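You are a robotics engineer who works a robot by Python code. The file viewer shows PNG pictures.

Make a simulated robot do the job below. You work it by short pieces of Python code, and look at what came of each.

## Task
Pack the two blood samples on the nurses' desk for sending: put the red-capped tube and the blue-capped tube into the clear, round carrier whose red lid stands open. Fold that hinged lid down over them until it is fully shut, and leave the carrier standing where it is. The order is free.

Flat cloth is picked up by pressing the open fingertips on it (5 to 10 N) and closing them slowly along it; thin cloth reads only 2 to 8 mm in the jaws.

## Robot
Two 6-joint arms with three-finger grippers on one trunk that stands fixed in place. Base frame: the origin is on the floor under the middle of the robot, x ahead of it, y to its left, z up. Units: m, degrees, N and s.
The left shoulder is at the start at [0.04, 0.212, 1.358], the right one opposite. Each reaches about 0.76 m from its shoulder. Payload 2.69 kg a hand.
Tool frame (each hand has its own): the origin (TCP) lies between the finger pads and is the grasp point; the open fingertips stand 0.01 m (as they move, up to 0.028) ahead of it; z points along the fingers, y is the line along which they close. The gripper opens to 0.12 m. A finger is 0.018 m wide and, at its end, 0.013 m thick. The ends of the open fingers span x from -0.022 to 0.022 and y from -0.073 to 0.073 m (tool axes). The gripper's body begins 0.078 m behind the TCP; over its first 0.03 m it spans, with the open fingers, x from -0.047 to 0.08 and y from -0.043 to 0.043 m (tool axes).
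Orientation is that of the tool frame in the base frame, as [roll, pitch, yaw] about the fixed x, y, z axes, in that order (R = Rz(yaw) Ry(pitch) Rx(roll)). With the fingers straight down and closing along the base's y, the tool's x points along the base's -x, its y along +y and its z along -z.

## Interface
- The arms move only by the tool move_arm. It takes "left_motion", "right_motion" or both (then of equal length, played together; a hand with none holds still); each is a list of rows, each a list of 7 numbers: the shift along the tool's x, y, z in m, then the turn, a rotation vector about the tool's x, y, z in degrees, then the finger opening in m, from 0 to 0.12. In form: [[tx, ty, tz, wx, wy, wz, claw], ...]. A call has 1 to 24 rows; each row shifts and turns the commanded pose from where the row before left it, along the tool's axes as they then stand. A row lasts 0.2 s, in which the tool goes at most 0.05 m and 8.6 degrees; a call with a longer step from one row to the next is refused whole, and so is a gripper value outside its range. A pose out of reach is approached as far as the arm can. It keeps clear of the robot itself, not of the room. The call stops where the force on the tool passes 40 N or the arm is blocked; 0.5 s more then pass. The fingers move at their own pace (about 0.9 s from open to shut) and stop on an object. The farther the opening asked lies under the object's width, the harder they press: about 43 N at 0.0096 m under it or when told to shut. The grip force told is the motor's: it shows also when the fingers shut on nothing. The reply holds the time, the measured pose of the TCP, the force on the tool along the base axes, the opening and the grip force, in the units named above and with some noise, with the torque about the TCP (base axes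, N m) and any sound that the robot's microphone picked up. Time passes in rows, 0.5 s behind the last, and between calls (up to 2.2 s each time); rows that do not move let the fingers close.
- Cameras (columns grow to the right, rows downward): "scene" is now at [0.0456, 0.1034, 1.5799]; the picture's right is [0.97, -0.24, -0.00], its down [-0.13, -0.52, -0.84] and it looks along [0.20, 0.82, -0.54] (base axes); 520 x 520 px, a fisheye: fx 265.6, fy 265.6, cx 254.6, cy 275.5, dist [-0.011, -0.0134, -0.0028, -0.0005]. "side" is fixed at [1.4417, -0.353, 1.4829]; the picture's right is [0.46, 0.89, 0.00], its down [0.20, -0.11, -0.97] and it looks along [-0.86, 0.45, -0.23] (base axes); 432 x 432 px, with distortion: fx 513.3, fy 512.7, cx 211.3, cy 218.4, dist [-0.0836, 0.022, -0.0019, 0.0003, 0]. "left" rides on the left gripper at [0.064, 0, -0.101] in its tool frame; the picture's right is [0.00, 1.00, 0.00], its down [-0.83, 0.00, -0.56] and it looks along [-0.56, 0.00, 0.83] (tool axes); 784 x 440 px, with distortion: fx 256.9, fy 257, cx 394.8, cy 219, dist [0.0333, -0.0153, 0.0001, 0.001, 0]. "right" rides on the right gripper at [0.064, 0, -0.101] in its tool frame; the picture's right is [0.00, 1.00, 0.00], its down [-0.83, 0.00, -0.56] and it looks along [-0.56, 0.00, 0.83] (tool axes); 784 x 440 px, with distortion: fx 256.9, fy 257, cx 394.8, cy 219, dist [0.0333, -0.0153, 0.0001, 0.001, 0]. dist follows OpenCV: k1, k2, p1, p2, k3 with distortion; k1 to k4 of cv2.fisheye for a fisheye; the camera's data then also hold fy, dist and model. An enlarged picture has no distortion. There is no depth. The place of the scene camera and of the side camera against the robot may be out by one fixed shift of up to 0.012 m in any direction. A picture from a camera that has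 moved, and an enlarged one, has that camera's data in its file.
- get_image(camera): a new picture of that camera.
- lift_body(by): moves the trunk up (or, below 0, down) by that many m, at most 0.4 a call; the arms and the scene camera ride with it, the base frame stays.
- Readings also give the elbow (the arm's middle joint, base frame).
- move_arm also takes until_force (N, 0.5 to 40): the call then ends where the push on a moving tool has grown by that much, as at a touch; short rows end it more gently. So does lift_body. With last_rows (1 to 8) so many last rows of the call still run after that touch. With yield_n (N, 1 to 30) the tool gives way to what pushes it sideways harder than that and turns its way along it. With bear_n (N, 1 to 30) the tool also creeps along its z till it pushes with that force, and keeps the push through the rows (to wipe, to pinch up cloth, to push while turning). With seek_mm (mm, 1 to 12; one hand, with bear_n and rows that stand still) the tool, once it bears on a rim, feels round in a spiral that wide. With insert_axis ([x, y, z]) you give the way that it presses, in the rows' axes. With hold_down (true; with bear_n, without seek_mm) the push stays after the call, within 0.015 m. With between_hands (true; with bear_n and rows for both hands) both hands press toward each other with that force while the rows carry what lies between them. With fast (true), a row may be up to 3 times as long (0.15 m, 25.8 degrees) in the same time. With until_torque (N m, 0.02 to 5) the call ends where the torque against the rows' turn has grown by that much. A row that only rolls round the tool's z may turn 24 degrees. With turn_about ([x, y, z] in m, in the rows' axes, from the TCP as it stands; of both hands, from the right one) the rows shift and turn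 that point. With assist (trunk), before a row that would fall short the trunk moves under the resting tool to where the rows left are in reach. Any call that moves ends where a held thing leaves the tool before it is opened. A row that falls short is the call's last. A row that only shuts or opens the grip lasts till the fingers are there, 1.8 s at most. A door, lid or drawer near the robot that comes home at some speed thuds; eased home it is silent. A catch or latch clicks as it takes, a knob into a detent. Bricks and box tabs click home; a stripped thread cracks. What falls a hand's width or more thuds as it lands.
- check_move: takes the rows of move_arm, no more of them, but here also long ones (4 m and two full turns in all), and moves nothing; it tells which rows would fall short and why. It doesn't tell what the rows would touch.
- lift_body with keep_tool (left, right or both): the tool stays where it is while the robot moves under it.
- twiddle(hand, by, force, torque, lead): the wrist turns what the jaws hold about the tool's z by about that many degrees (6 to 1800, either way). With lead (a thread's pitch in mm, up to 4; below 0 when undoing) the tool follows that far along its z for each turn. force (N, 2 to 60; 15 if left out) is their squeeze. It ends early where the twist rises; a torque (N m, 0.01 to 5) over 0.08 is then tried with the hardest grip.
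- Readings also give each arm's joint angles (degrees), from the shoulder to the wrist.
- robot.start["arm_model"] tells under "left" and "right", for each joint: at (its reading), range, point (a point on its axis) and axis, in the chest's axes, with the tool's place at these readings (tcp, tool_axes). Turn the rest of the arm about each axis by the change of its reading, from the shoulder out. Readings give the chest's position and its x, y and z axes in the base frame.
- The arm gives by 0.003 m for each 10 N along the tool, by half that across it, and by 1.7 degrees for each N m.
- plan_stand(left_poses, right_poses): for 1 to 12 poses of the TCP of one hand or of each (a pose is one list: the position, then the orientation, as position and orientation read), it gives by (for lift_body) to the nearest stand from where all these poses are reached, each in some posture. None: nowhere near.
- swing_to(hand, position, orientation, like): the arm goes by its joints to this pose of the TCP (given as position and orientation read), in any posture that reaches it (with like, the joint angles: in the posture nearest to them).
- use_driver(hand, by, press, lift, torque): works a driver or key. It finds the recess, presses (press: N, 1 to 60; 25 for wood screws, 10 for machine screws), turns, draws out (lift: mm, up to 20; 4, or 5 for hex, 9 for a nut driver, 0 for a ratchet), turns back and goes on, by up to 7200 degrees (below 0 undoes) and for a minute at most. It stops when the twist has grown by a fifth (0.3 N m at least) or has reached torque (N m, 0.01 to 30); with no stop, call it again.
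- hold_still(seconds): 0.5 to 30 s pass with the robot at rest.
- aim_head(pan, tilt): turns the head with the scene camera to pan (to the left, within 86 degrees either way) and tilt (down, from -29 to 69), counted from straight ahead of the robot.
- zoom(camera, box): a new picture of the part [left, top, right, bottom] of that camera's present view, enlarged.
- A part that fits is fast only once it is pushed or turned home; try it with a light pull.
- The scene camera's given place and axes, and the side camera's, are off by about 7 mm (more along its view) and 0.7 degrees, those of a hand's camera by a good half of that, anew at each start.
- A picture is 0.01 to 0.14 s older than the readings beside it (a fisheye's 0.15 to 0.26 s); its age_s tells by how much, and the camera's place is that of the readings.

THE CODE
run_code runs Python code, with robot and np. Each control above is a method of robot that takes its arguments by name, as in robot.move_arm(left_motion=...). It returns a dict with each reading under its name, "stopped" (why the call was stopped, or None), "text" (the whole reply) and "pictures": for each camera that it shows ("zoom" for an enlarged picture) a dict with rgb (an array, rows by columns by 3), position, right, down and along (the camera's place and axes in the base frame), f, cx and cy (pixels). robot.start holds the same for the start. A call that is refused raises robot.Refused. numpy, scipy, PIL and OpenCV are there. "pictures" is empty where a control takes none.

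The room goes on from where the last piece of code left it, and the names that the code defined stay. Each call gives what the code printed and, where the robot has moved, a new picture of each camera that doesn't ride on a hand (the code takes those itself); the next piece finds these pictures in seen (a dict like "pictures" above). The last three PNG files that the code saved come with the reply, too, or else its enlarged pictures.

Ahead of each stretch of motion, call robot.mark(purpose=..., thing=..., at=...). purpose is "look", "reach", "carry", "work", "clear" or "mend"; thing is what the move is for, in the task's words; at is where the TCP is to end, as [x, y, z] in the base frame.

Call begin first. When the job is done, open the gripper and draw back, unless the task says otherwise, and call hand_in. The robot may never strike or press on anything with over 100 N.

Request:
begin()

```text
The code runs in /workdir/runs/start0.
time: 0.0
left_position: [0.3438, 0.4257, 1.3334]
left_orientation: [179.9, 0.1, 179.9]
left_wrist_force: [0.5, 0.0, 0.6]
left_wrist_torque: [0.02, 0.02, -0.01]
left_finger_gap: 0.12
left_gripper_force: 0.1
left_joint angles: [-9.8, 138.9, 0.0, 89.0, 139.0, -80.9, -0.7]
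left_elbow: [0.1036, 0.4052, 1.5702]
right_position: [0.5523, -0.2114, 1.1369]
right_orientation: [179.9, 0.0, 179.9]
right_wrist_force: [-0.1, 0.8, -0.5]
right_wrist_torque: [0.02, 0.02, 0.0]
right_finger_gap: 0.12
right_gripper_force: 0.1
right_joint angles: [69.4, 0.0, 0.0, 45.7, 0.0, -115.2, 0.0]
right_elbow: [0.3251, -0.2108, 1.2804]
trunk travel left (down, up): [-0.484, 0.013]
chest position: [0.0013, -0.0009, 1.3578]
chest axes: [[1.0, 0.0, -0.0002], [0.0, 1.0, -0.0002], [0.0002, 0.0002, 1.0]]
head pan, tilt: [76.3, 32.7]
at 0 s; pictures: scene, side
```

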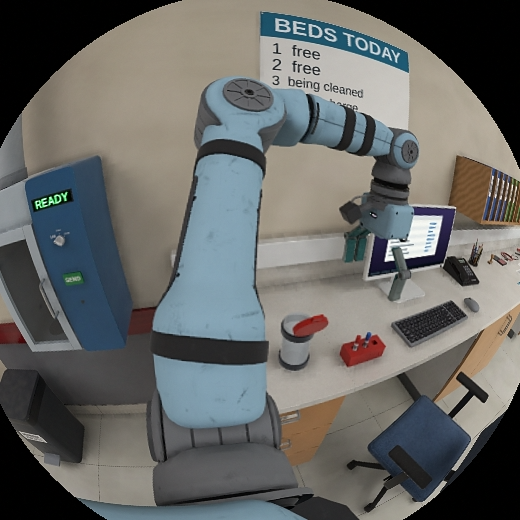

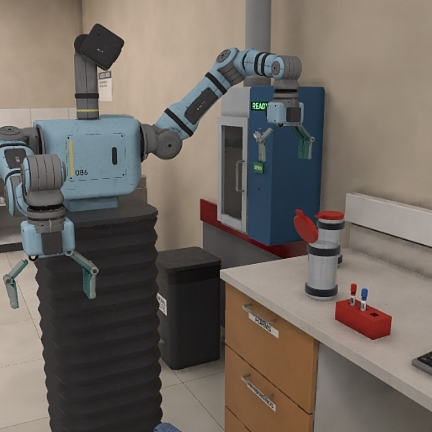

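```python
import json
from PIL import Image
print(robot.start.keys())
print(json.dumps(robot.start['arm_model'], default=lambda o: o.tolist()))
for k,p in robot.start['pictures'].items():
    print(k,{a:b for a,b in p.items() if a!='rgb'})
z1=robot.zoom(camera='scene',box=[265,290,395,390])
z2=robot.zoom(camera='side',box=[280,195,410,345])
print(z1['text'],z2['text'])
h=robot.get_image(camera='left')
for n,z in (('z1',z1['pictures']['zoom']),('z2',z2['pictures']['zoom']),('h',h['pictures']['left'])):
    print({a:b for a,b in z.items() if a!='rgb'},z['rgb'].shape)
    Image.fromarray(z['rgb']).save(n+'.png')
```

```text
dict_keys(['stopped', 'text', 'time', 'left_position', 'left_orientation', 'left_wrist_force', 'left_wrist_torque', 'left_finger_gap', 'left_gripper_force', 'left_joint angles', 'left_elbow', 'right_position', 'right_orientation', 'right_wrist_force', 'right_wrist_torque', 'right_finger_gap', 'right_gripper_force', 'right_joint angles', 'right_elbow', 'trunk travel left (down, up)', 'chest position', 'chest axes', 'head pan, tilt', 'pictures', 'arm_model'])
{"left": {"at": [-9.79, 138.9, 0.0, 88.98, 139.0, -80.92, -0.69], "range": [[-66.0, 170.0], [-23.0, 147.0], [0.0, 0.0], [2.0, 144.0], [-164.0, 164.0], [-115.0, 115.0], [-172.0, 172.0]], "point": [[0.0397, 0.1472, 0.0001], [0.0397, 0.2118, 0.0001], [0.051, 0.2696, 0.0654], [0.1046, 0.4045, 0.2131], [0.1831, 0.4236, 0.2218], [0.3435, 0.4255, 0.1964], [0.3436, 0.4256, 0.1414]], "axis": [[0.0, -1.0, -0.0002], [0.9855, 0.0, -0.1698], [0.0, 0.0, 0.0], [-0.1116, 0.7536, -0.6478], [-0.9876, -0.0117, 0.1566], [0.0118, -0.9999, -0.0003], [-0.0012, -0.0003, 1.0]], "slides": [false, false, false, false, false, false, false], "tcp": [0.3438, 0.4256, -0.024], "tool_axes": [[-1.0, 0.0002, -0.0012], [0.0002, 1.0, 0.0003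], [0.0012, 0.0003, -1.0]]}, "right": {"at": [69.44, 0.0, 0.0, 45.7, 0.0, -115.17, -0.01], "range": [[-66.0, 170.0], [-23.0, 147.0], [0.0, 0.0], [2.0, 144.0], [-164.0, 164.0], [-115.0, 115.0], [-172.0, 172.0]], "point": [[0.0397, -0.1476, 0.0001], [0.0397, -0.2123, 0.0001], [0.1221, -0.2123, -0.0308], [0.324, -0.2123, -0.0769], [0.4049, -0.2123, -0.0695], [0.552, -0.2123, -0.0004], [0.5519, -0.2123, -0.0554]], "axis": [[0.0, -1.0, -0.0002], [-0.351, 0.0002, -0.9364], [0.0, 0.0, 0.0], [0.0, -1.0, -0.0001], [0.9052, -0.0001, 0.425], [0.0, -1.0, -0.0001], [-0.0003, 0.0001, -1.0]], "slides": [false, false, false, false, false, false, false], "tcp": [0.5519, -0.2123, -0.2208], "tool_axes": [[-1.0, -0.0001, 0.0003], [-0.0001, 1.0, 0.0001], [-0.0003, 0.0001, -1.0]]}}
scene {'position': array([0.0456, 0.1034, 1.5799]), 'right': array([ 9.714e-01, -2.376e-01, -1.000e-04]), 'down': array([-0.1285, -0.5246, -0.8416]), 'along': array([ 0.1999,  0.8175, -0.5401]), 'f': 265.6, 'cx': 254.6, 'cy': 275.5, 'fy': 265.6, 'dist': array([-0.011 , -0.0134, -0.0028, -0.0005]), 'model': 'fisheye', 'age_s': 0.227}
right {'position': array([ 0.4866, -0.212 ,  1.2374]), 'right': array([-0.0063,  1.    , -0.0014]), 'down': array([0.8317, 0.0059, 0.5553]), 'along': array([ 0.5553,  0.0024, -0.8317]), 'f': 256.9, 'cx': 394.8, 'cy': 219.0, 'fy': 257.0, 'dist': array([ 0.0333, -0.0153,  0.0001,  0.001 ,  0.    ]), 'model': 'radial', 'age_s': 0.018}
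left {'position': array([0.2792, 0.4255, 1.4347]), 'right': array([4.3e-03, 1.0e+00, 8.0e-04]), 'down': array([ 0.8307, -0.0039,  0.5568]), 'along': array([ 0.5568, -0.0017, -0.8307]), 'f': 256.9, 'cx': 394.8, 'cy': 219.0, 'fy': 257.0, 'dist': array([ 0.0333, -0.0153,  0.0001,  0.001 ,  0.    ]), 'model': 'radial', 'age_s': 0.043}
side {'position': array([ 1.4417, -0.353 ,  1.4829]), 'right': array([0.4609, 0.8874, 0.    ]), 'down': array([ 0.2027, -0.1053, -0.9736]), 'along': array([-0.864 ,  0.4487, -0.2284]), 'f': 513.3, 'cx': 211.3, 'cy': 218.4, 'fy': 512.7, 'dist': array([-0.0836,  0.022 , -0.0019,  0.0003,  0.    ]), 'model': 'radial', 'age_s': 0.024}
3.28 times; it has an f, cx and cy of its own 2.83 times; it has an f, cx and cy of its own
{'position': array([0.0456, 0.1034, 1.5799]), 'right': array([ 9.714e-01, -2.376e-01, -1.000e-04]), 'down': array([-0.1285, -0.5246, -0.8416]), 'along': array([ 0.1999,  0.8175, -0.5401]), 'f': 870.6, 'cx': -34.5, 'cy': 9.9, 'age_s': 0.227} (520, 520, 3)
{'position': array([ 1.4417, -0.353 ,  1.4829]), 'right': array([0.4609, 0.8874, 0.    ]), 'down': array([ 0.2027, -0.1053, -0.9736]), 'along': array([-0.864 ,  0.4487, -0.2284]), 'f': 1451.2, 'cx': -167.3, 'cy': 66.5, 'age_s': 0.024} (432, 432, 3)
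{'position': array([0.2792, 0.4255, 1.4347]), 'right': array([4.3e-03, 1.0e+00, 8.0e-04]), 'down': array([ 0.8307, -0.0039,  0.5568]), 'along': array([ 0.5568, -0.0017, -0.8307]), 'f': 256.9, 'cx': 394.8, 'cy': 219.0, 'fy': 257.0, 'dist': array([ 0.0333, -0.0153,  0.0001,  0.001 ,  0.    ]), 'model': 'radial', 'age_s': 0.043} (440, 784, 3)
at 0 s; pictures: z1.png, z2.png, h.png
```

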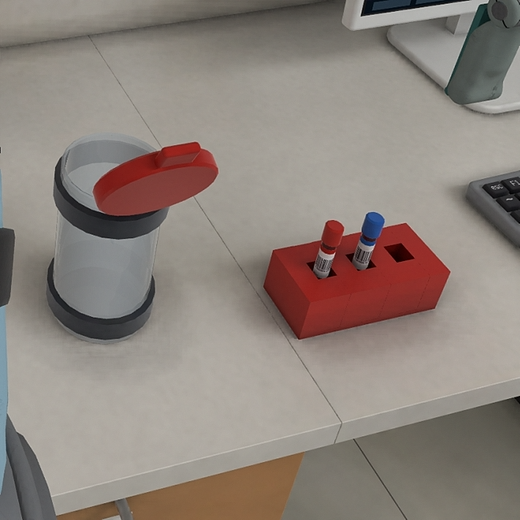

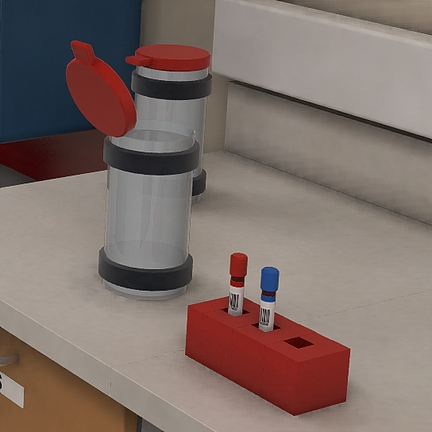

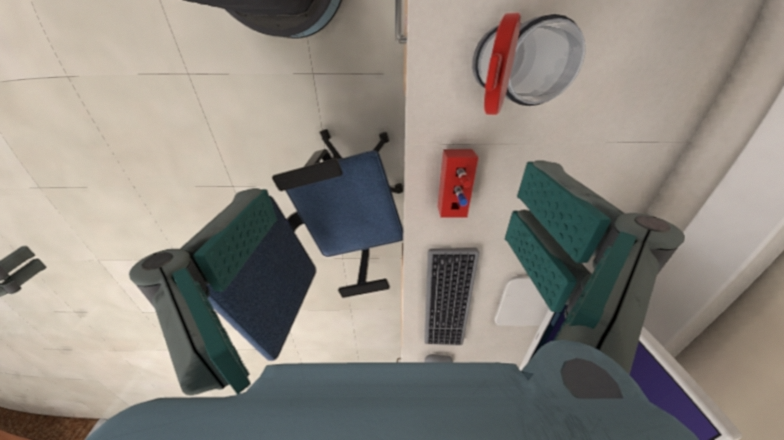

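```python
def Z(cam,box,name,scale=2):
    p=robot.zoom(camera=cam,box=box)['pictures']['zoom']
    im=Image.fromarray(p['rgb']); im=im.resize((im.width*scale,im.height*scale),Image.LANCZOS); im.save(name+'.png')
    q=dict(p); q['f']=p['f']*scale; q['cx']=(p['cx']+.5)*scale-.5; q['cy']=(p['cy']+.5)*scale-.5; q['rgb']=np.array(im)
    print(name,q['rgb'].shape,q['f'],q['cx'],q['cy'])
    return q
def ray(p,u,v):
    d=np.array(p['right'])*(u-p['cx'])/p['f']+np.array(p['down'])*(v-p['cy'])/p['f']+np.array(p['along'])
    return np.array(p['position']),d/np.linalg.norm(d)
def proj(p,X):
    d=np.array(X)-p['position']; z=d@p['along']
    return np.stack([p['cx']+p['f']*(d@p['right'])/z,p['cy']+p['f']*(d@p['down'])/z],-1)
def tri(*obs):
    A=np.zeros((3,3));b=np.zeros(3);rs=[ray(*o) for o in obs]
    for o,d in rs:
        M=np.eye(3)-np.outer(d,d);A+=M;b+=M@o
    X=np.linalg.solve(A,b)
    return X.round(4),[round(float(np.linalg.norm(np.cross(X-o,d))),4) for o,d in rs]
def onz(p,u,v,z):
    o,d=ray(p,u,v);return (o+d*(z-o[2])/d[2]).round(4)
sc_t=Z('scene',[330,318,395,373],'sc_t')
si_t=Z('side',[328,275,400,347],'si_t')
h_t=Z('left',[410,140,510,225],'h_t')
```

```text
sc_t (1040, 1040, 3) 3178.2 -936.9 -430.7
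si_t (864, 864, 3) 5949.4 -1359.9 -658.7
h_t (886, 1568, 3) 2688.6 106.1 824.3
at 0 s; pictures: sc_t.png, si_t.png, h_t.png
```

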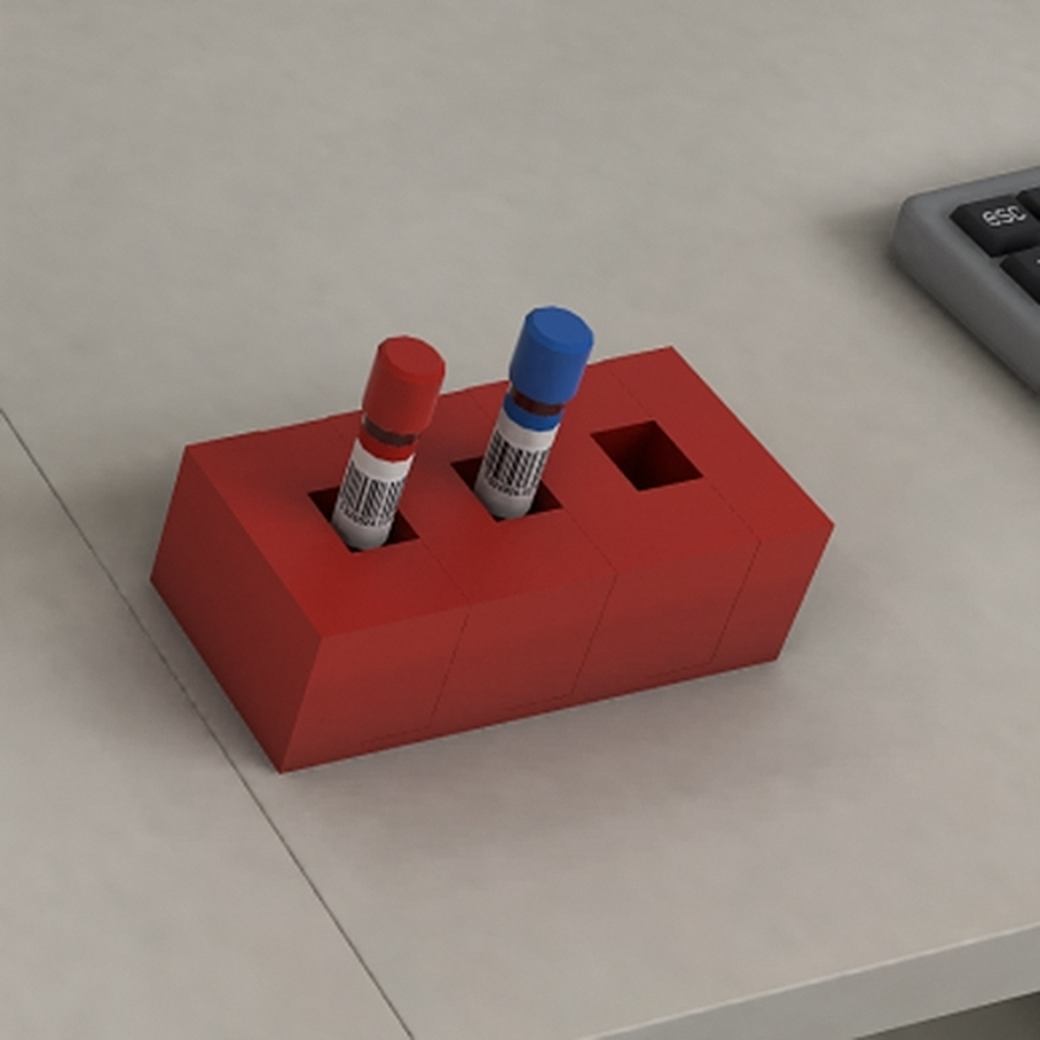

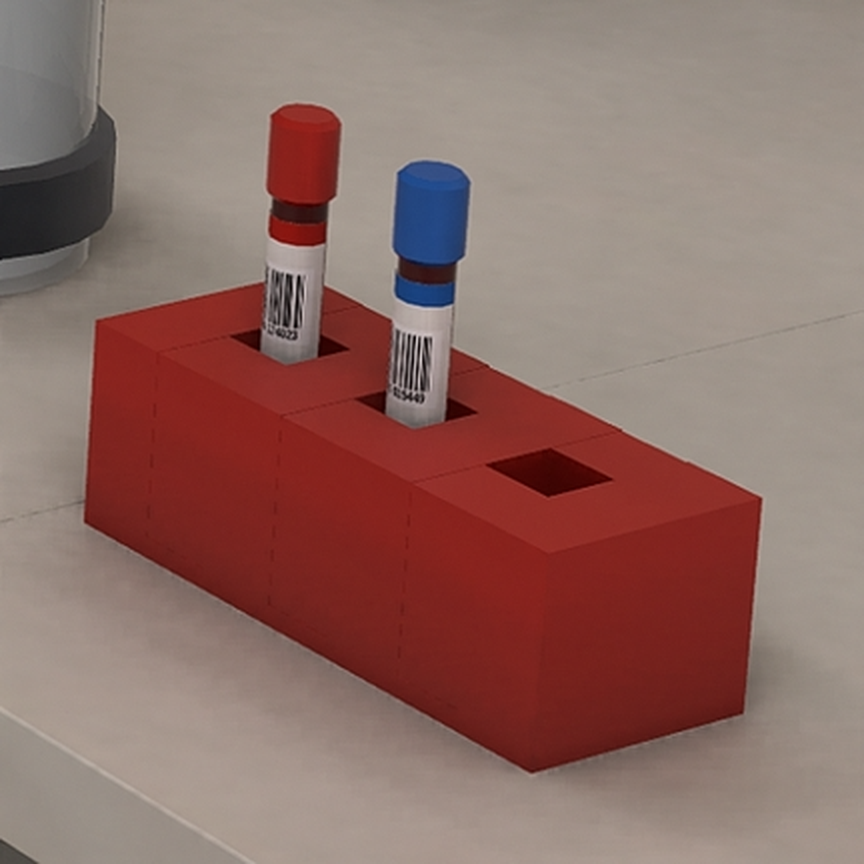

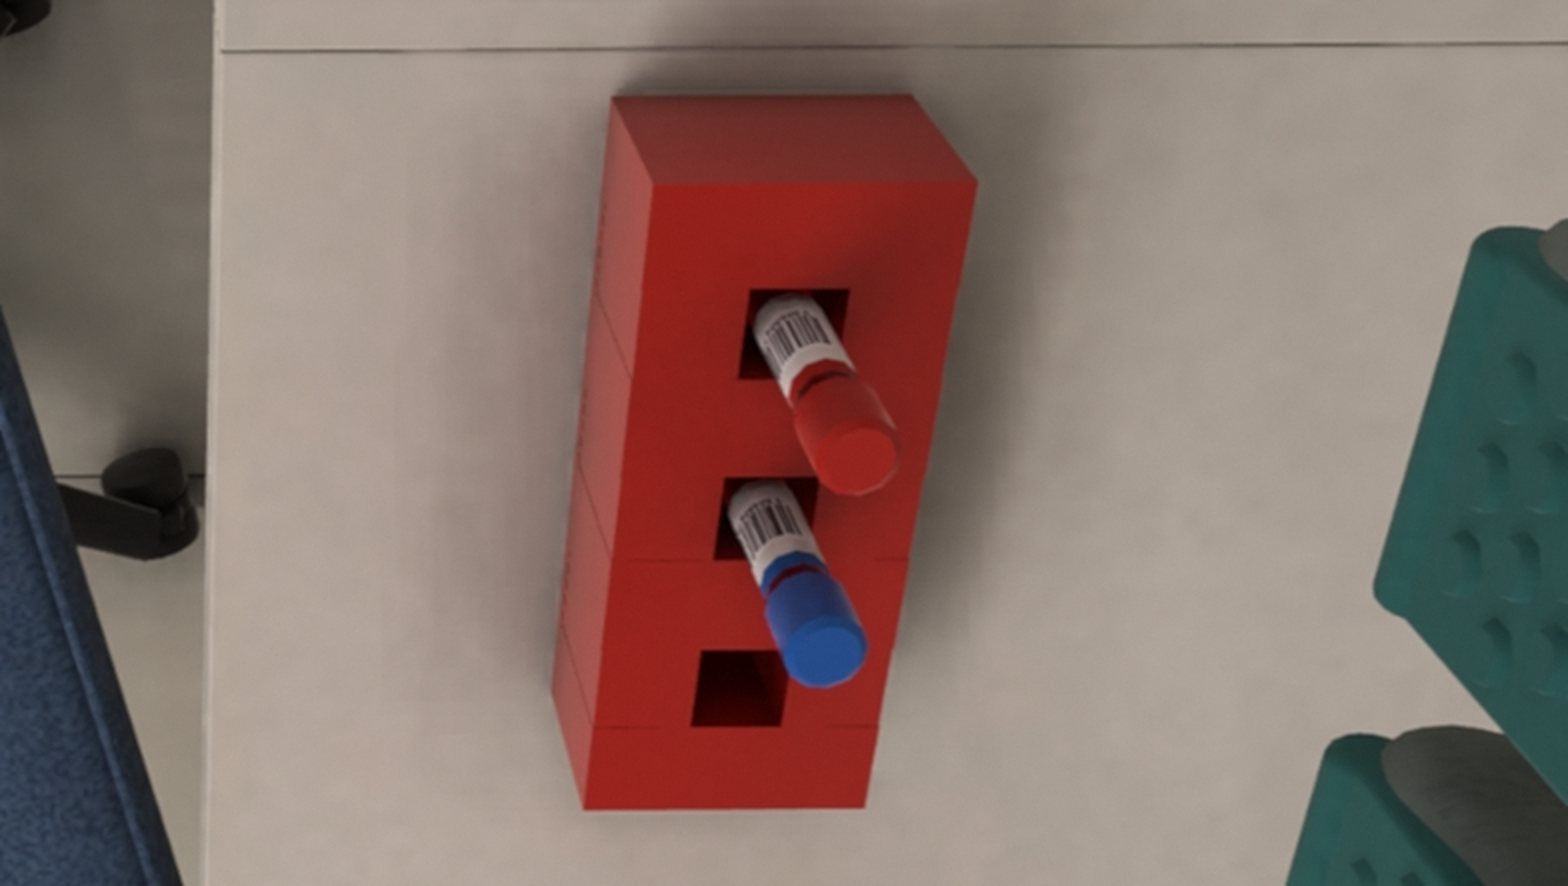

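```python
sc_c=Z('scene',[268,305,340,377],'sc_c')
si_c=Z('side',[270,203,372,305],'si_c')
h_c=Z('left',[465,0,595,125],'h_c')
```

```text
sc_c (1040, 1040, 3) 3382.0 -161.5 -377.9
si_c (864, 864, 3) 4278.0 -489.3 130.9
h_c (886, 1568, 3) 1853.0 -173.3 1553.7
at 0 s; pictures: sc_c.png, si_c.png, h_c.png
```

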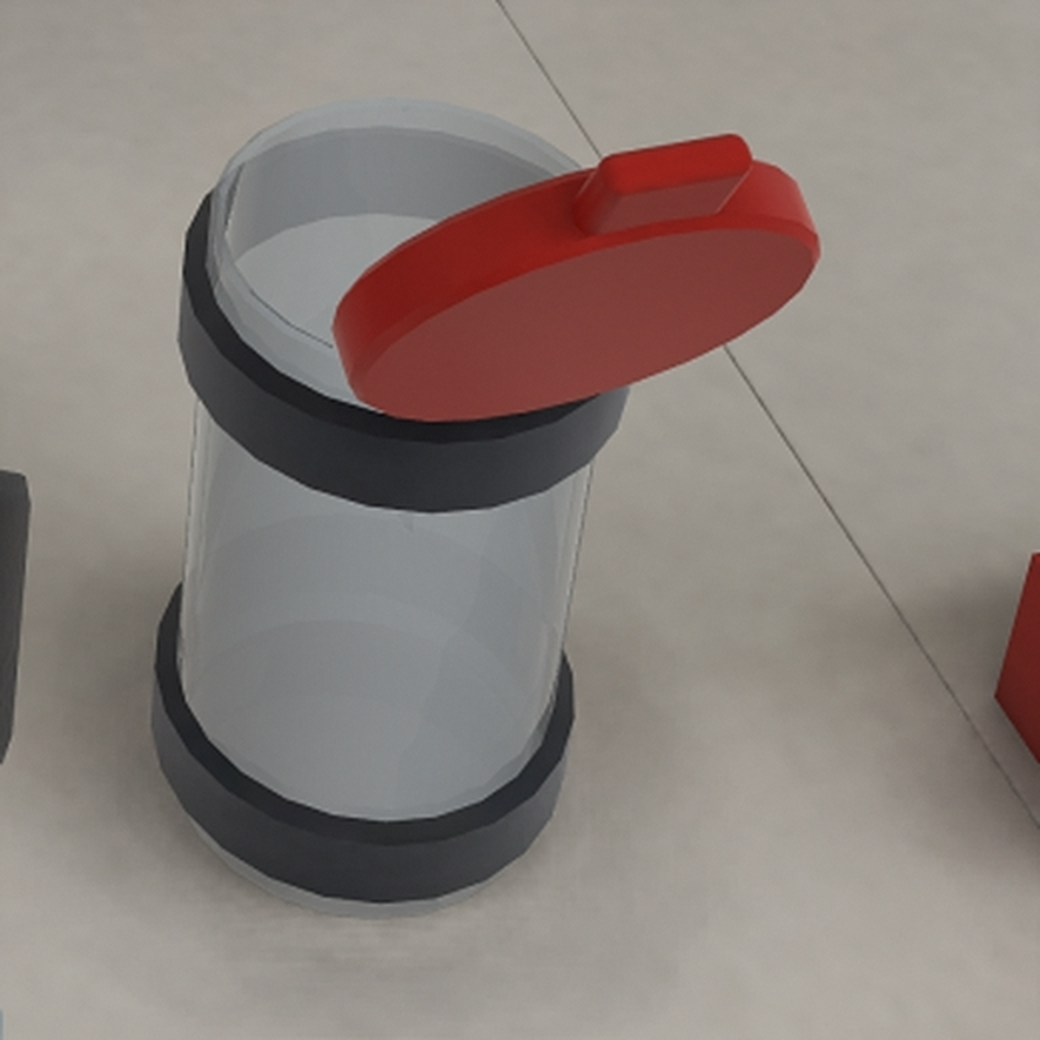

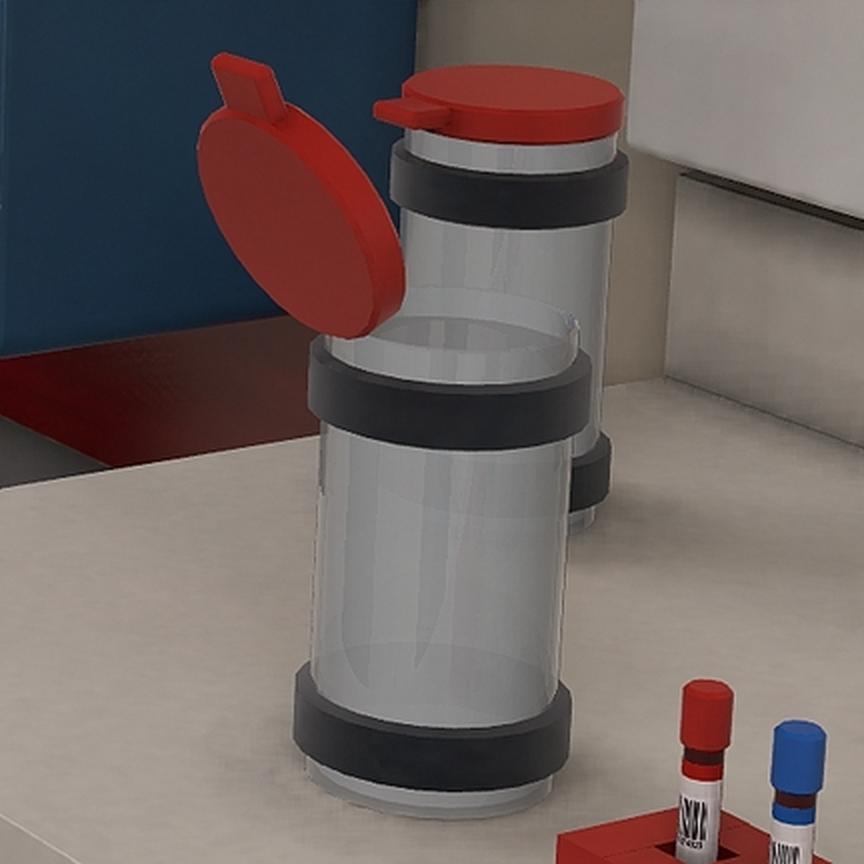

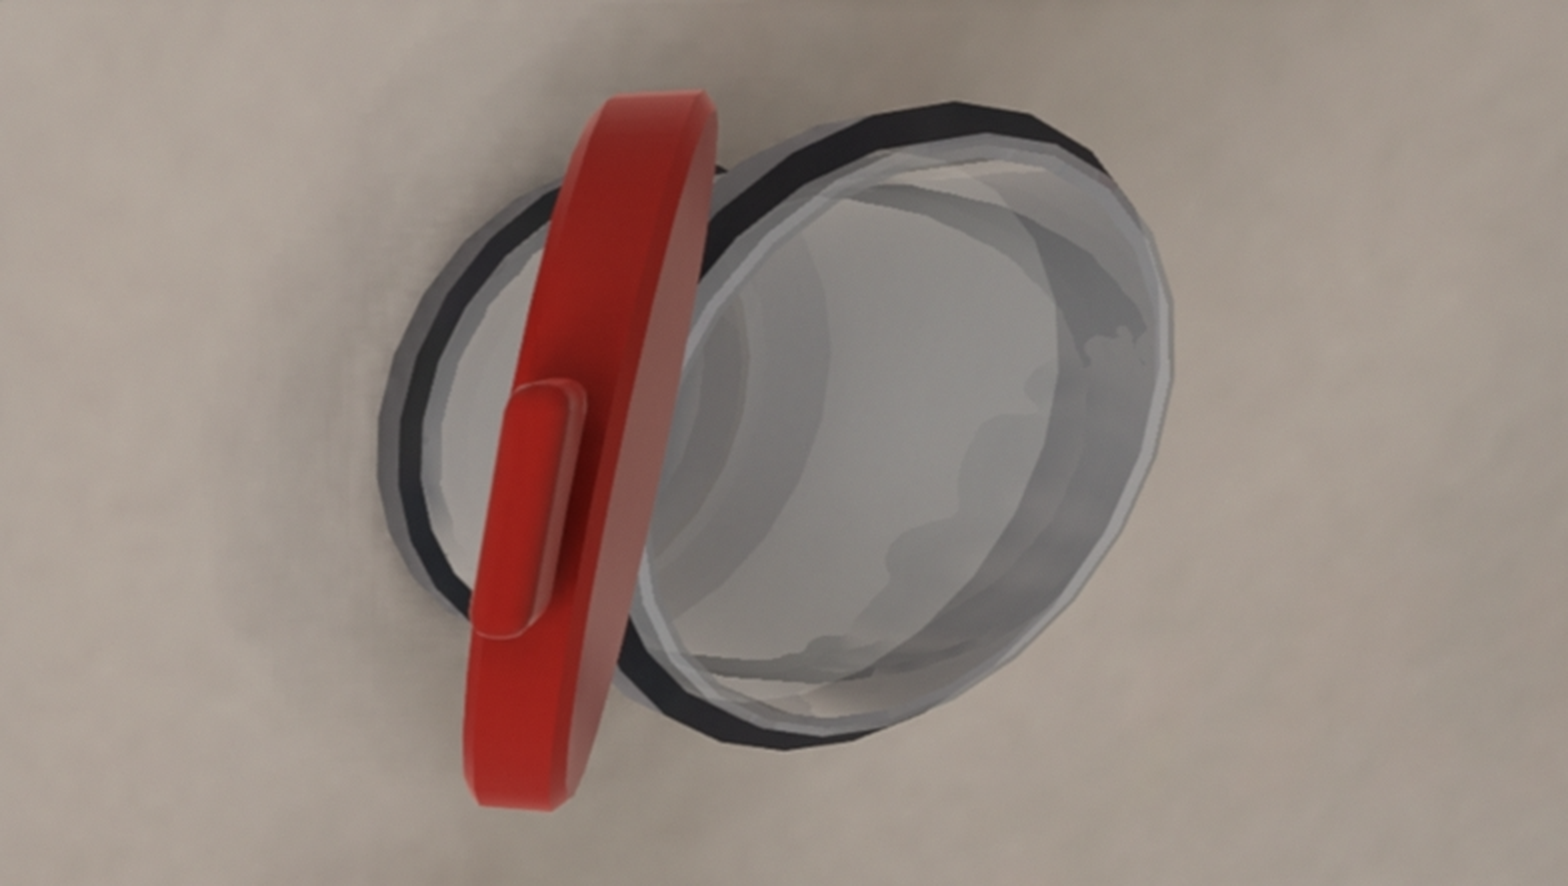

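```python
from scipy.spatial.transform import Rotation as Rot
from scipy.optimize import least_squares
for p in (sc_t,sc_c): p['id']=0
for p in (si_t,si_c): p['id']=1
for p in (h_t,h_c): p['id']=2
pts={
'red':[(sc_t,412,359),(si_t,306,114),(h_t,857,459)],
'blue':[(sc_t,559,330),(si_t,433,172),(h_t,825,653)],
'T00':[(sc_t,323,637),(si_t,97,321),(h_t,654,184)],
'T01':[(sc_t,186,447),(h_t,978,181)],
'T10':[(sc_t,835,524),(si_t,549,554),(h_t,584,810)],
'T11':[(sc_t,672,346),(si_t,762,497),(h_t,865,807)],
'B00':[(sc_t,280,773),(si_t,85,522),(h_t,612,97)],
'B01':[(sc_t,150,580),(h_t,912,95)],
'B10':[(sc_t,777,659),(si_t,531,772),(h_t,552,692)],
'H00':[(sc_t,639,491),(si_t,486,464),(h_t,702,650)],
'H10':[(sc_t,703,477),(si_t,548,497),(h_t,692,726)],
'H11':[(sc_t,655,420),(si_t,614,479),(h_t,781,726)],
'tabL':[(sc_c,607,166),(si_c,217,56),(h_c,540,392)],
'tabR':[(sc_c,744,143),(si_c,264,69),(h_c,503,633)],
}
for k,o in pts.items(): print(k,tri(*o))
def adj(p,c):
    q=dict(p);R=Rot.from_rotvec(c[3:]).as_matrix()
    q['position']=p['position']+c[:3]
    for a in ('right','down','along'): q[a]=R@p[a]
    return q
names=list(pts)
def res(x):
    C=x[:18].reshape(3,6);P=dict(zip(names,x[18:].reshape(-1,3)));r=[]
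    for k in names:
        for p,u,v in pts[k]:
            r+=list((proj(adj(p,C[p['id']]),P[k])-[u,v])/(5 if 'tab' in k else 1.5))
    for i,(s,a) in enumerate(((.007,.5),(.007,.5),(.0025,.25))):
        r+=list(C[i,:3]/s)+list(C[i,3:]/np.radians(a))
    for a,b in (('T00','T01'),('T00','T10'),('T00','T11'),('B00','B01'),('B00','B10')): r.append((P[a][2]-P[b][2])/.0003)
    for a in ('00','01','10'): r+=list((P['T'+a][:2]-P['B'+a][:2])/.0003)
    return np.array(r)
x0=np.r_[np.zeros(18),np.concatenate([tri(*pts[k])[0] for k in names])]
s=least_squares(res,x0);C=s.x[:18].reshape(3,6);P=dict(zip(names,s.x[18:].reshape(-1,3)))
print(s.cost,C[:,:3].round(4),np.degrees(C[:,3:]).round(2))
for k in names: print(k,P[k].round(4))
```

```text
red (array([0.4924, 0.5579, 1.0051]), [0.0037, 0.0048, 0.0019])
blue (array([0.5324, 0.5578, 1.005 ]), [0.0037, 0.0047, 0.0022])
T00 (array([0.462 , 0.5275, 0.9501]), [0.0045, 0.0049, 0.0016])
T01 (array([0.4643, 0.5906, 0.9412]), [0.0011, 0.0011])
T10 (array([0.6037, 0.527 , 0.9506]), [0.0044, 0.0043, 0.0029])
T11 (array([0.6033, 0.5883, 0.9505]), [0.004, 0.0044, 0.0028])
B00 (array([0.4618, 0.5272, 0.9002]), [0.0053, 0.0053, 0.0013])
B01 (array([0.4654, 0.5915, 0.8881]), [0.001, 0.001])
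B10 (array([0.6034, 0.5267, 0.9009]), [0.005, 0.0047, 0.0027])
H00 (array([0.5635, 0.5481, 0.9505]), [0.0044, 0.0047, 0.0025])
H10 (array([0.5821, 0.5481, 0.9504]), [0.0043, 0.0043, 0.0025])
H11 (array([0.5822, 0.567 , 0.9507]), [0.0041, 0.0043, 0.0026])
tabL (array([0.288 , 0.5135, 1.1734]), [0.0016, 0.0036, 0.0025])
tabR (array([0.3142, 0.5136, 1.1738]), [0.0017, 0.0035, 0.002])
8.22401898987077 [[ 0.0069  0.0054 -0.012 ]
 [ 0.0027 -0.0022 -0.0022]
 [-0.0012 -0.0004  0.0018]] [[ 0.41  0.16  0.04]
 [-0.09 -0.01  0.23]
 [-0.09  0.11 -0.08]]
red [0.49   0.5571 1.0029]
blue [0.5299 0.5571 1.0027]
T00 [0.4596 0.5269 0.9479]
T01 [0.4593 0.5879 0.9478]
T10 [0.6009 0.5269 0.9479]
T11 [0.6007 0.5881 0.9479]
B00 [0.4596 0.5269 0.898 ]
B01 [0.4594 0.5879 0.8979]
B10 [0.6008 0.5268 0.898 ]
H00 [0.561  0.5478 0.948 ]
H10 [0.5795 0.5478 0.9479]
H11 [0.5796 0.5668 0.9481]
tabL [0.2861 0.5112 1.1723]
tabR [0.3124 0.5118 1.172 ]
at 0 s; pictures: none, as the robot has not moved
```

```python
import cv2
A=lambda p: adj(p,C[p['id']])
th=np.linspace(0,2*np.pi,721)
def circ(c,r,a=(1,0,0),b=(0,1,0)): return np.array(c)+r*(np.outer(np.cos(th),a)+np.outer(np.sin(th),b))
rim=[(h_c,[(990,133),(1060,145),(1113,178),(1155,235),(1174,310),(1170,400),(1130,515),(1075,600),(1010,662),(890,725),(825,737),(755,728),(690,690),(640,630),(715,265),(790,197),(870,153)]),
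(sc_c,[(400,97),(340,102),(275,122),(228,163),(208,225),(215,290),(260,350),(470,105),(540,132)]),
(si_c,[(579,320),(460,287),(450,357)])]
def dcurve(p,X,uv):
    q=proj(A(p),X);return [np.min(np.linalg.norm(q-np.array(w),axis=1)) for w in uv]
f=lambda x: np.concatenate([dcurve(p,circ(x[:3],x[3]),uv) for p,uv in rim])
s=least_squares(f,[.3,.61,1.07,.045],x_scale=.001,diff_step=1e-4);print(s.x,s.fun.round(1));cr=s.x
def lidmodel(hy,hz,ang,yaw,R=.047,t=.012,d=.047,off=0):
    Rz=Rot.from_euler('z',yaw,degrees=True).as_matrix()
    a=np.radians(ang);u=Rz@np.array([0,np.cos(a),np.sin(a)]);n=Rz@np.array([0,-np.sin(a),np.cos(a)]);ex=Rz[:,0]
    H=np.array([cr[0],cr[1],hz])+Rz@np.array([0,-hy,0])
    return H,u,n,ex,[circ(H+u*d+n*off,R,ex,u),circ(H+u*d+n*(off+t),R,ex,u)]
# silhouette fit
sil=[(h_c,[(607,97),(703,91),(717,115),(585,135),(555,215),(520,350),(465,700),(464,770),(480,805),(555,811),(575,795),(610,690),(660,490),(700,285)]),
(sc_c,[(332,325),(365,270),(440,220),(530,183),(790,178),(820,250),(800,293),(725,347),(600,396),(480,420),(400,416),(352,385)]),
(si_c,[(197,150),(205,120),(305,112),(350,150),(390,215),(406,280),(395,315),(345,338),(300,320),(250,272),(212,212)])]
def f2(x):
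    cs=lidmodel(x[0],x[1],x[2],x[3],x[4],x[5],x[4])[4];r=[]
    for p,uv in sil:
        hull=cv2.convexHull(proj(A(p),np.vstack(cs)).astype(np.float32))
        r+=[cv2.pointPolygonTest(hull,(float(a),float(b)),True) for a,b in uv]
    return np.array(r)
s=least_squares(f2,[.047,cr[2],115,1,.047,.012],x_scale=[.001,.001,1,1,.001,.001],diff_step=[1e-2,3e-4,2e-3,.2,1e-2,3e-2]);print(s.x,s.fun.round(1));lx=s.x
H,u,n,ex,cs=lidmodel(*lx,lx[4]);print(H,u,n)
tab=(P['tabL']+P['tabR'])/2;print((tab-H)@u,(tab-H)@n,(tab-H)@ex)
for nm,p in (('a',sc_c),('b',si_c),('c',h_c)):
    im=p['rgb'].copy()
    for X in cs+[circ(cr[:3],cr[3]),circ([cr[0],cr[1],.898],cr[3])]:
        cv2.polylines(im,[proj(A(p),X).round().astype(np.int32)],True,(0,255,0),1)
    Image.fromarray(im).save(nm+'.png')
print('other',onz(A(si_c),513,88,cr[2]+.012))
```

```text
[0.29902895 0.60740583 1.06712052 0.04521345] [ 7.5  4.   1.6  1.   1.3  1.4  0.9  1.8  0.2  2.8  2.8  4.   5.4  0.5
  5.5  1.7  2.2  4.4  2.9  3.2  1.   4.7  7.4 16.   6.9  7.7  1.8  2.6
  0.3]
[4.23836624e-02 1.07599924e+00 1.15058923e+02 1.28416516e-01
 4.57208706e-02 1.41409962e-02] [-0.5 -1.8  1.2  5.3  1.5 -0.6 -1.   0.1 -1.3 -1.1  0.8 -0.8 -3.1 -3.4
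  2.   2.8 -0.4 -1.3 -0.6 -1.9 -1.7 -4.5 -3.9 -1.9  3.9  3.1  1.   0.
  3.5  0.9  3.   3.9 -1.6  0.8  0.   0.1 -0.4]
[0.29912395 0.56502228 1.07599924] [ 0.0009493  -0.42354902  0.90587269] [ 0.00203032 -0.90587041 -0.42355008]
0.10976795808388588 0.0078109162851124365 1.3664910284229006e-05
other [0.0544 0.8402 1.0791]
at 0 s; pictures: a.png, b.png, c.png
```

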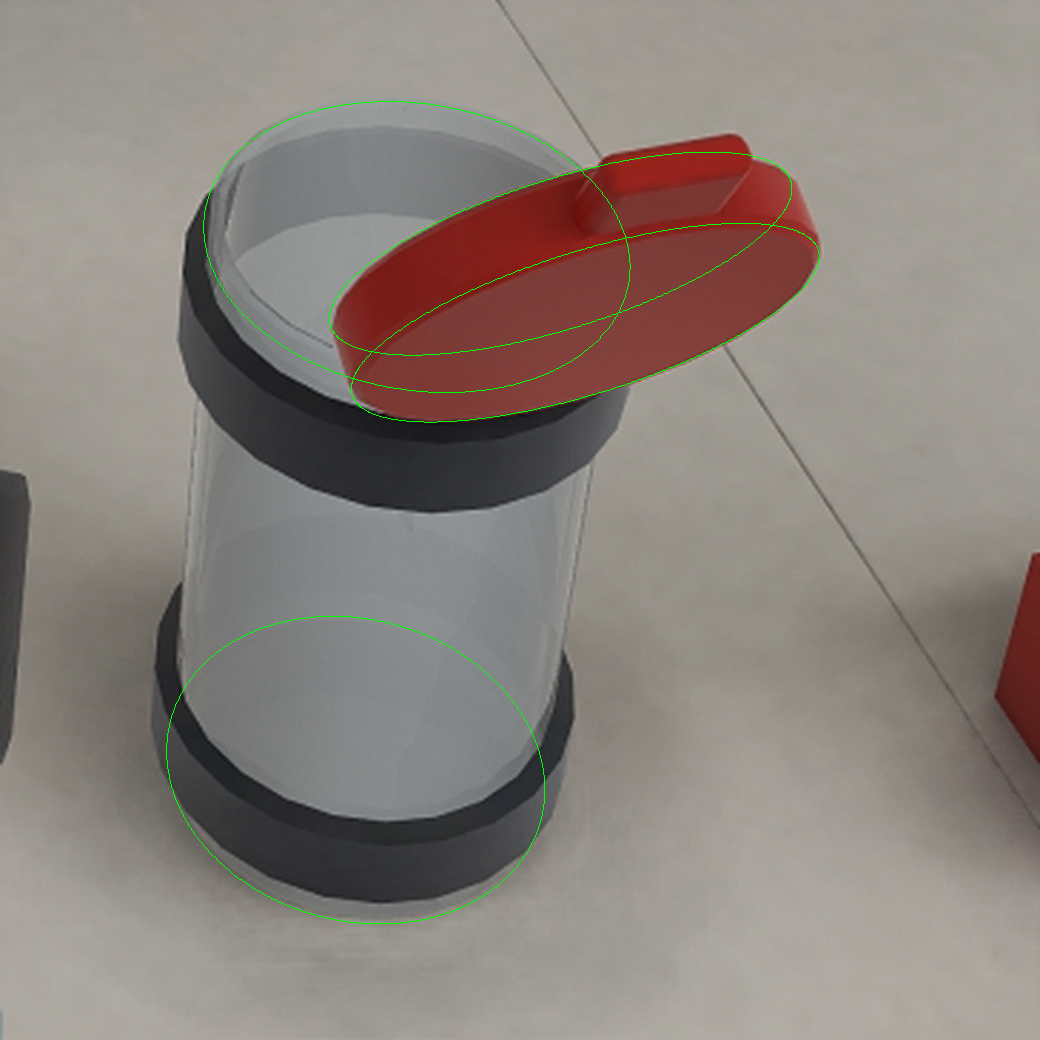

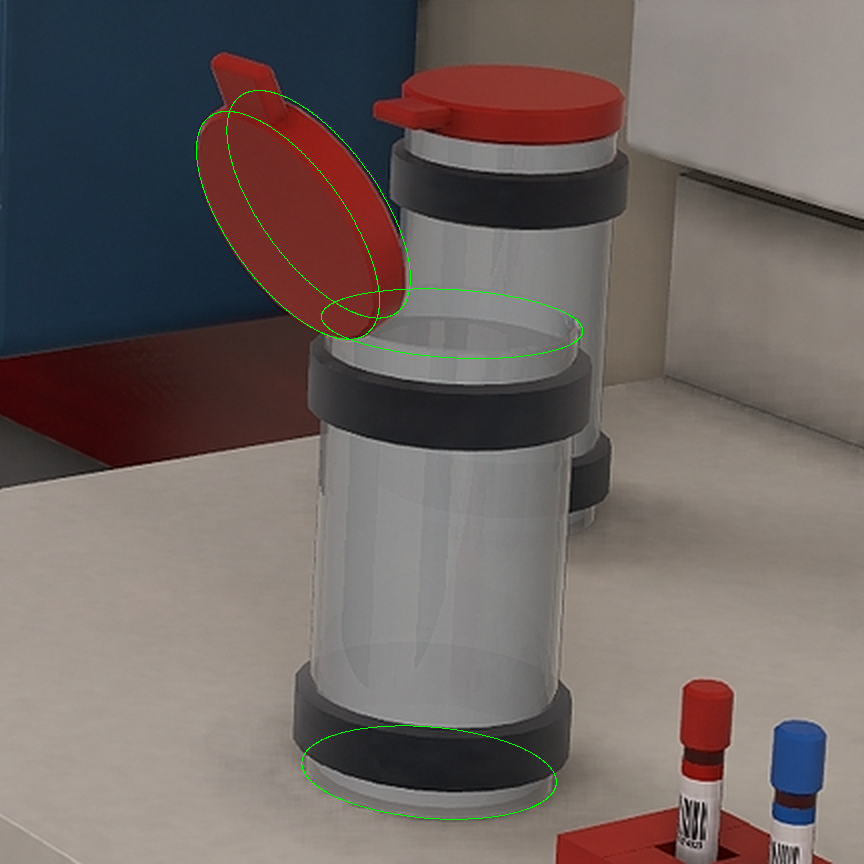

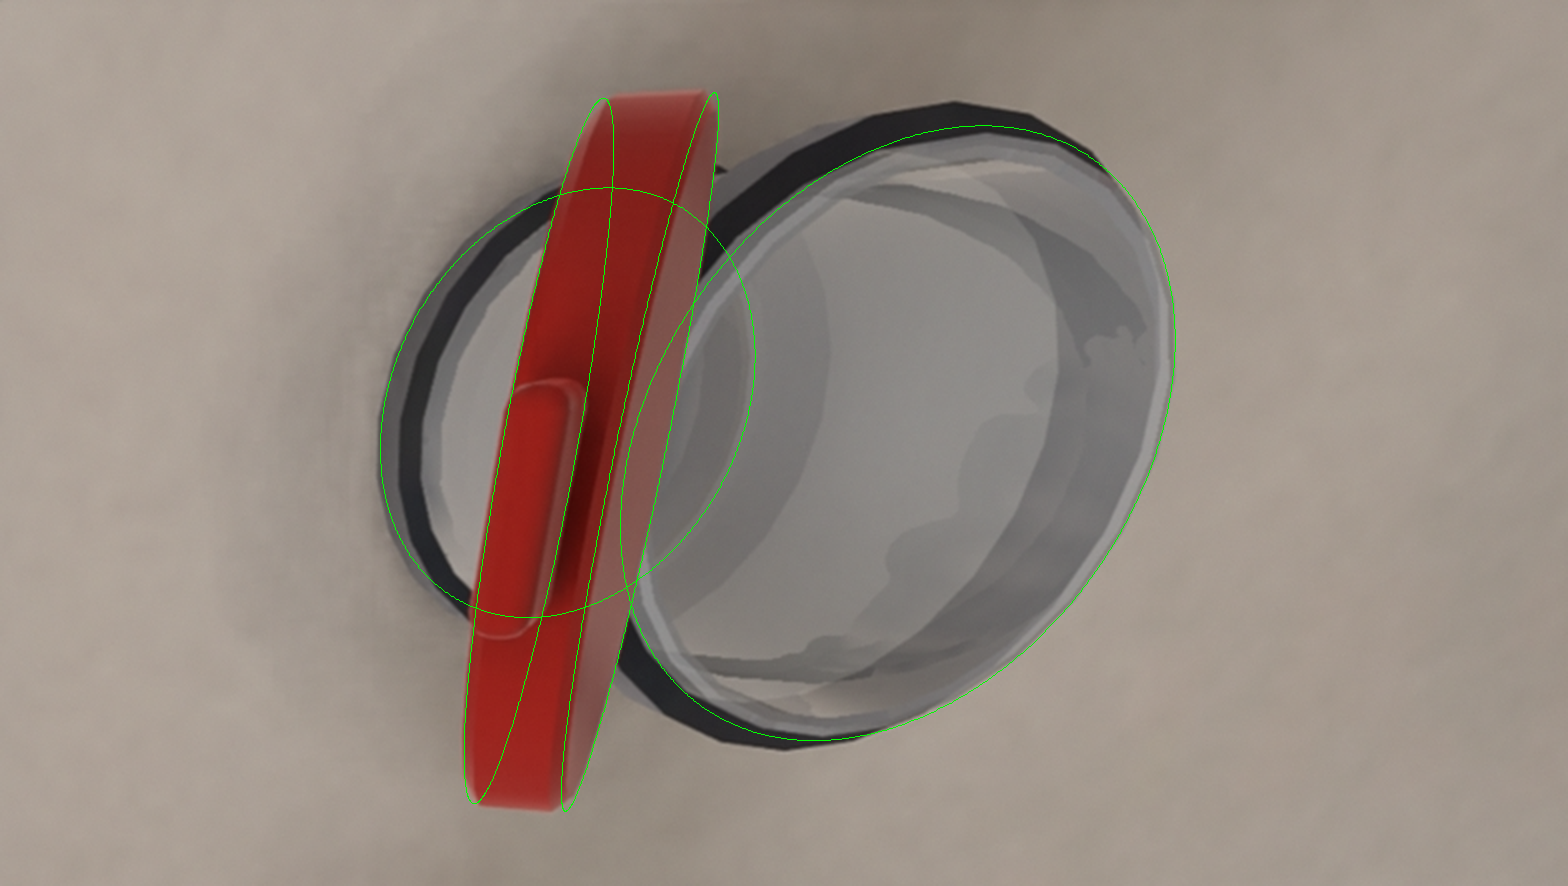

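```python
g1=Z('side',[0,205,115,320],'g1'); g1['id']=1
g2=Z('side',[235,65,335,175],'g2'); g2['id']=1
g3=Z('scene',[325,175,440,310],'g3'); g3['id']=0
def Rt(az,tilt):
    # fingers down, leaning outward along azimuth az by tilt; tool x points back toward the robot
    return Rot.from_euler('z',az,degrees=True)*Rot.from_euler('y',-tilt,degrees=True)*Rot.from_matrix(np.diag([-1.,1,-1]))
def pose(p,R): return [float(v) for v in list(p)+list(R.as_euler('xyz',degrees=True))]
for nm in ('red','blue'):
  for az in (0,20,36):
    print(nm,az,[(t,robot.plan_stand(left_poses=[pose(P[nm]+[0,0,0.0],Rt(az,t))]).get('by')) for t in (0,10,15,20,25,30)])
print(robot.plan_stand(left_poses=[pose([.299,.607,1.02],Rt(36,0)),pose([.299,.607,1.2],Rt(36,0))]))
```

```text
g1 (864, 864, 3) 3739.0 1567.7 103.1
g2 (864, 864, 3) 3973.8 -143.5 1200.9
g3 (1040, 1040, 3) 1587.8 -422.3 787.1
red 0 [(0, None), (10, None), (15, None), (20, None), (25, -0.1), (30, -0.1)]
red 20 [(0, None), (10, None), (15, None), (20, -0.1), (25, -0.1), (30, -0.1)]
red 36 [(0, None), (10, None), (15, None), (20, -0.1), (25, -0.1), (30, -0.1)]
blue 0 [(0, None), (10, None), (15, None), (20, None), (25, None), (30, None)]
blue 20 [(0, None), (10, None), (15, None), (20, None), (25, None), (30, -0.1)]
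blue 36 [(0, None), (10, None), (15, None), (20, None), (25, -0.2), (30, -0.1)]
{'stopped': None, 'text': 'by: 0.0', 'by': 0.0, 'pictures': {}}
at 0 s; pictures: scene, side, g1.png, g2.png, g3.png
```

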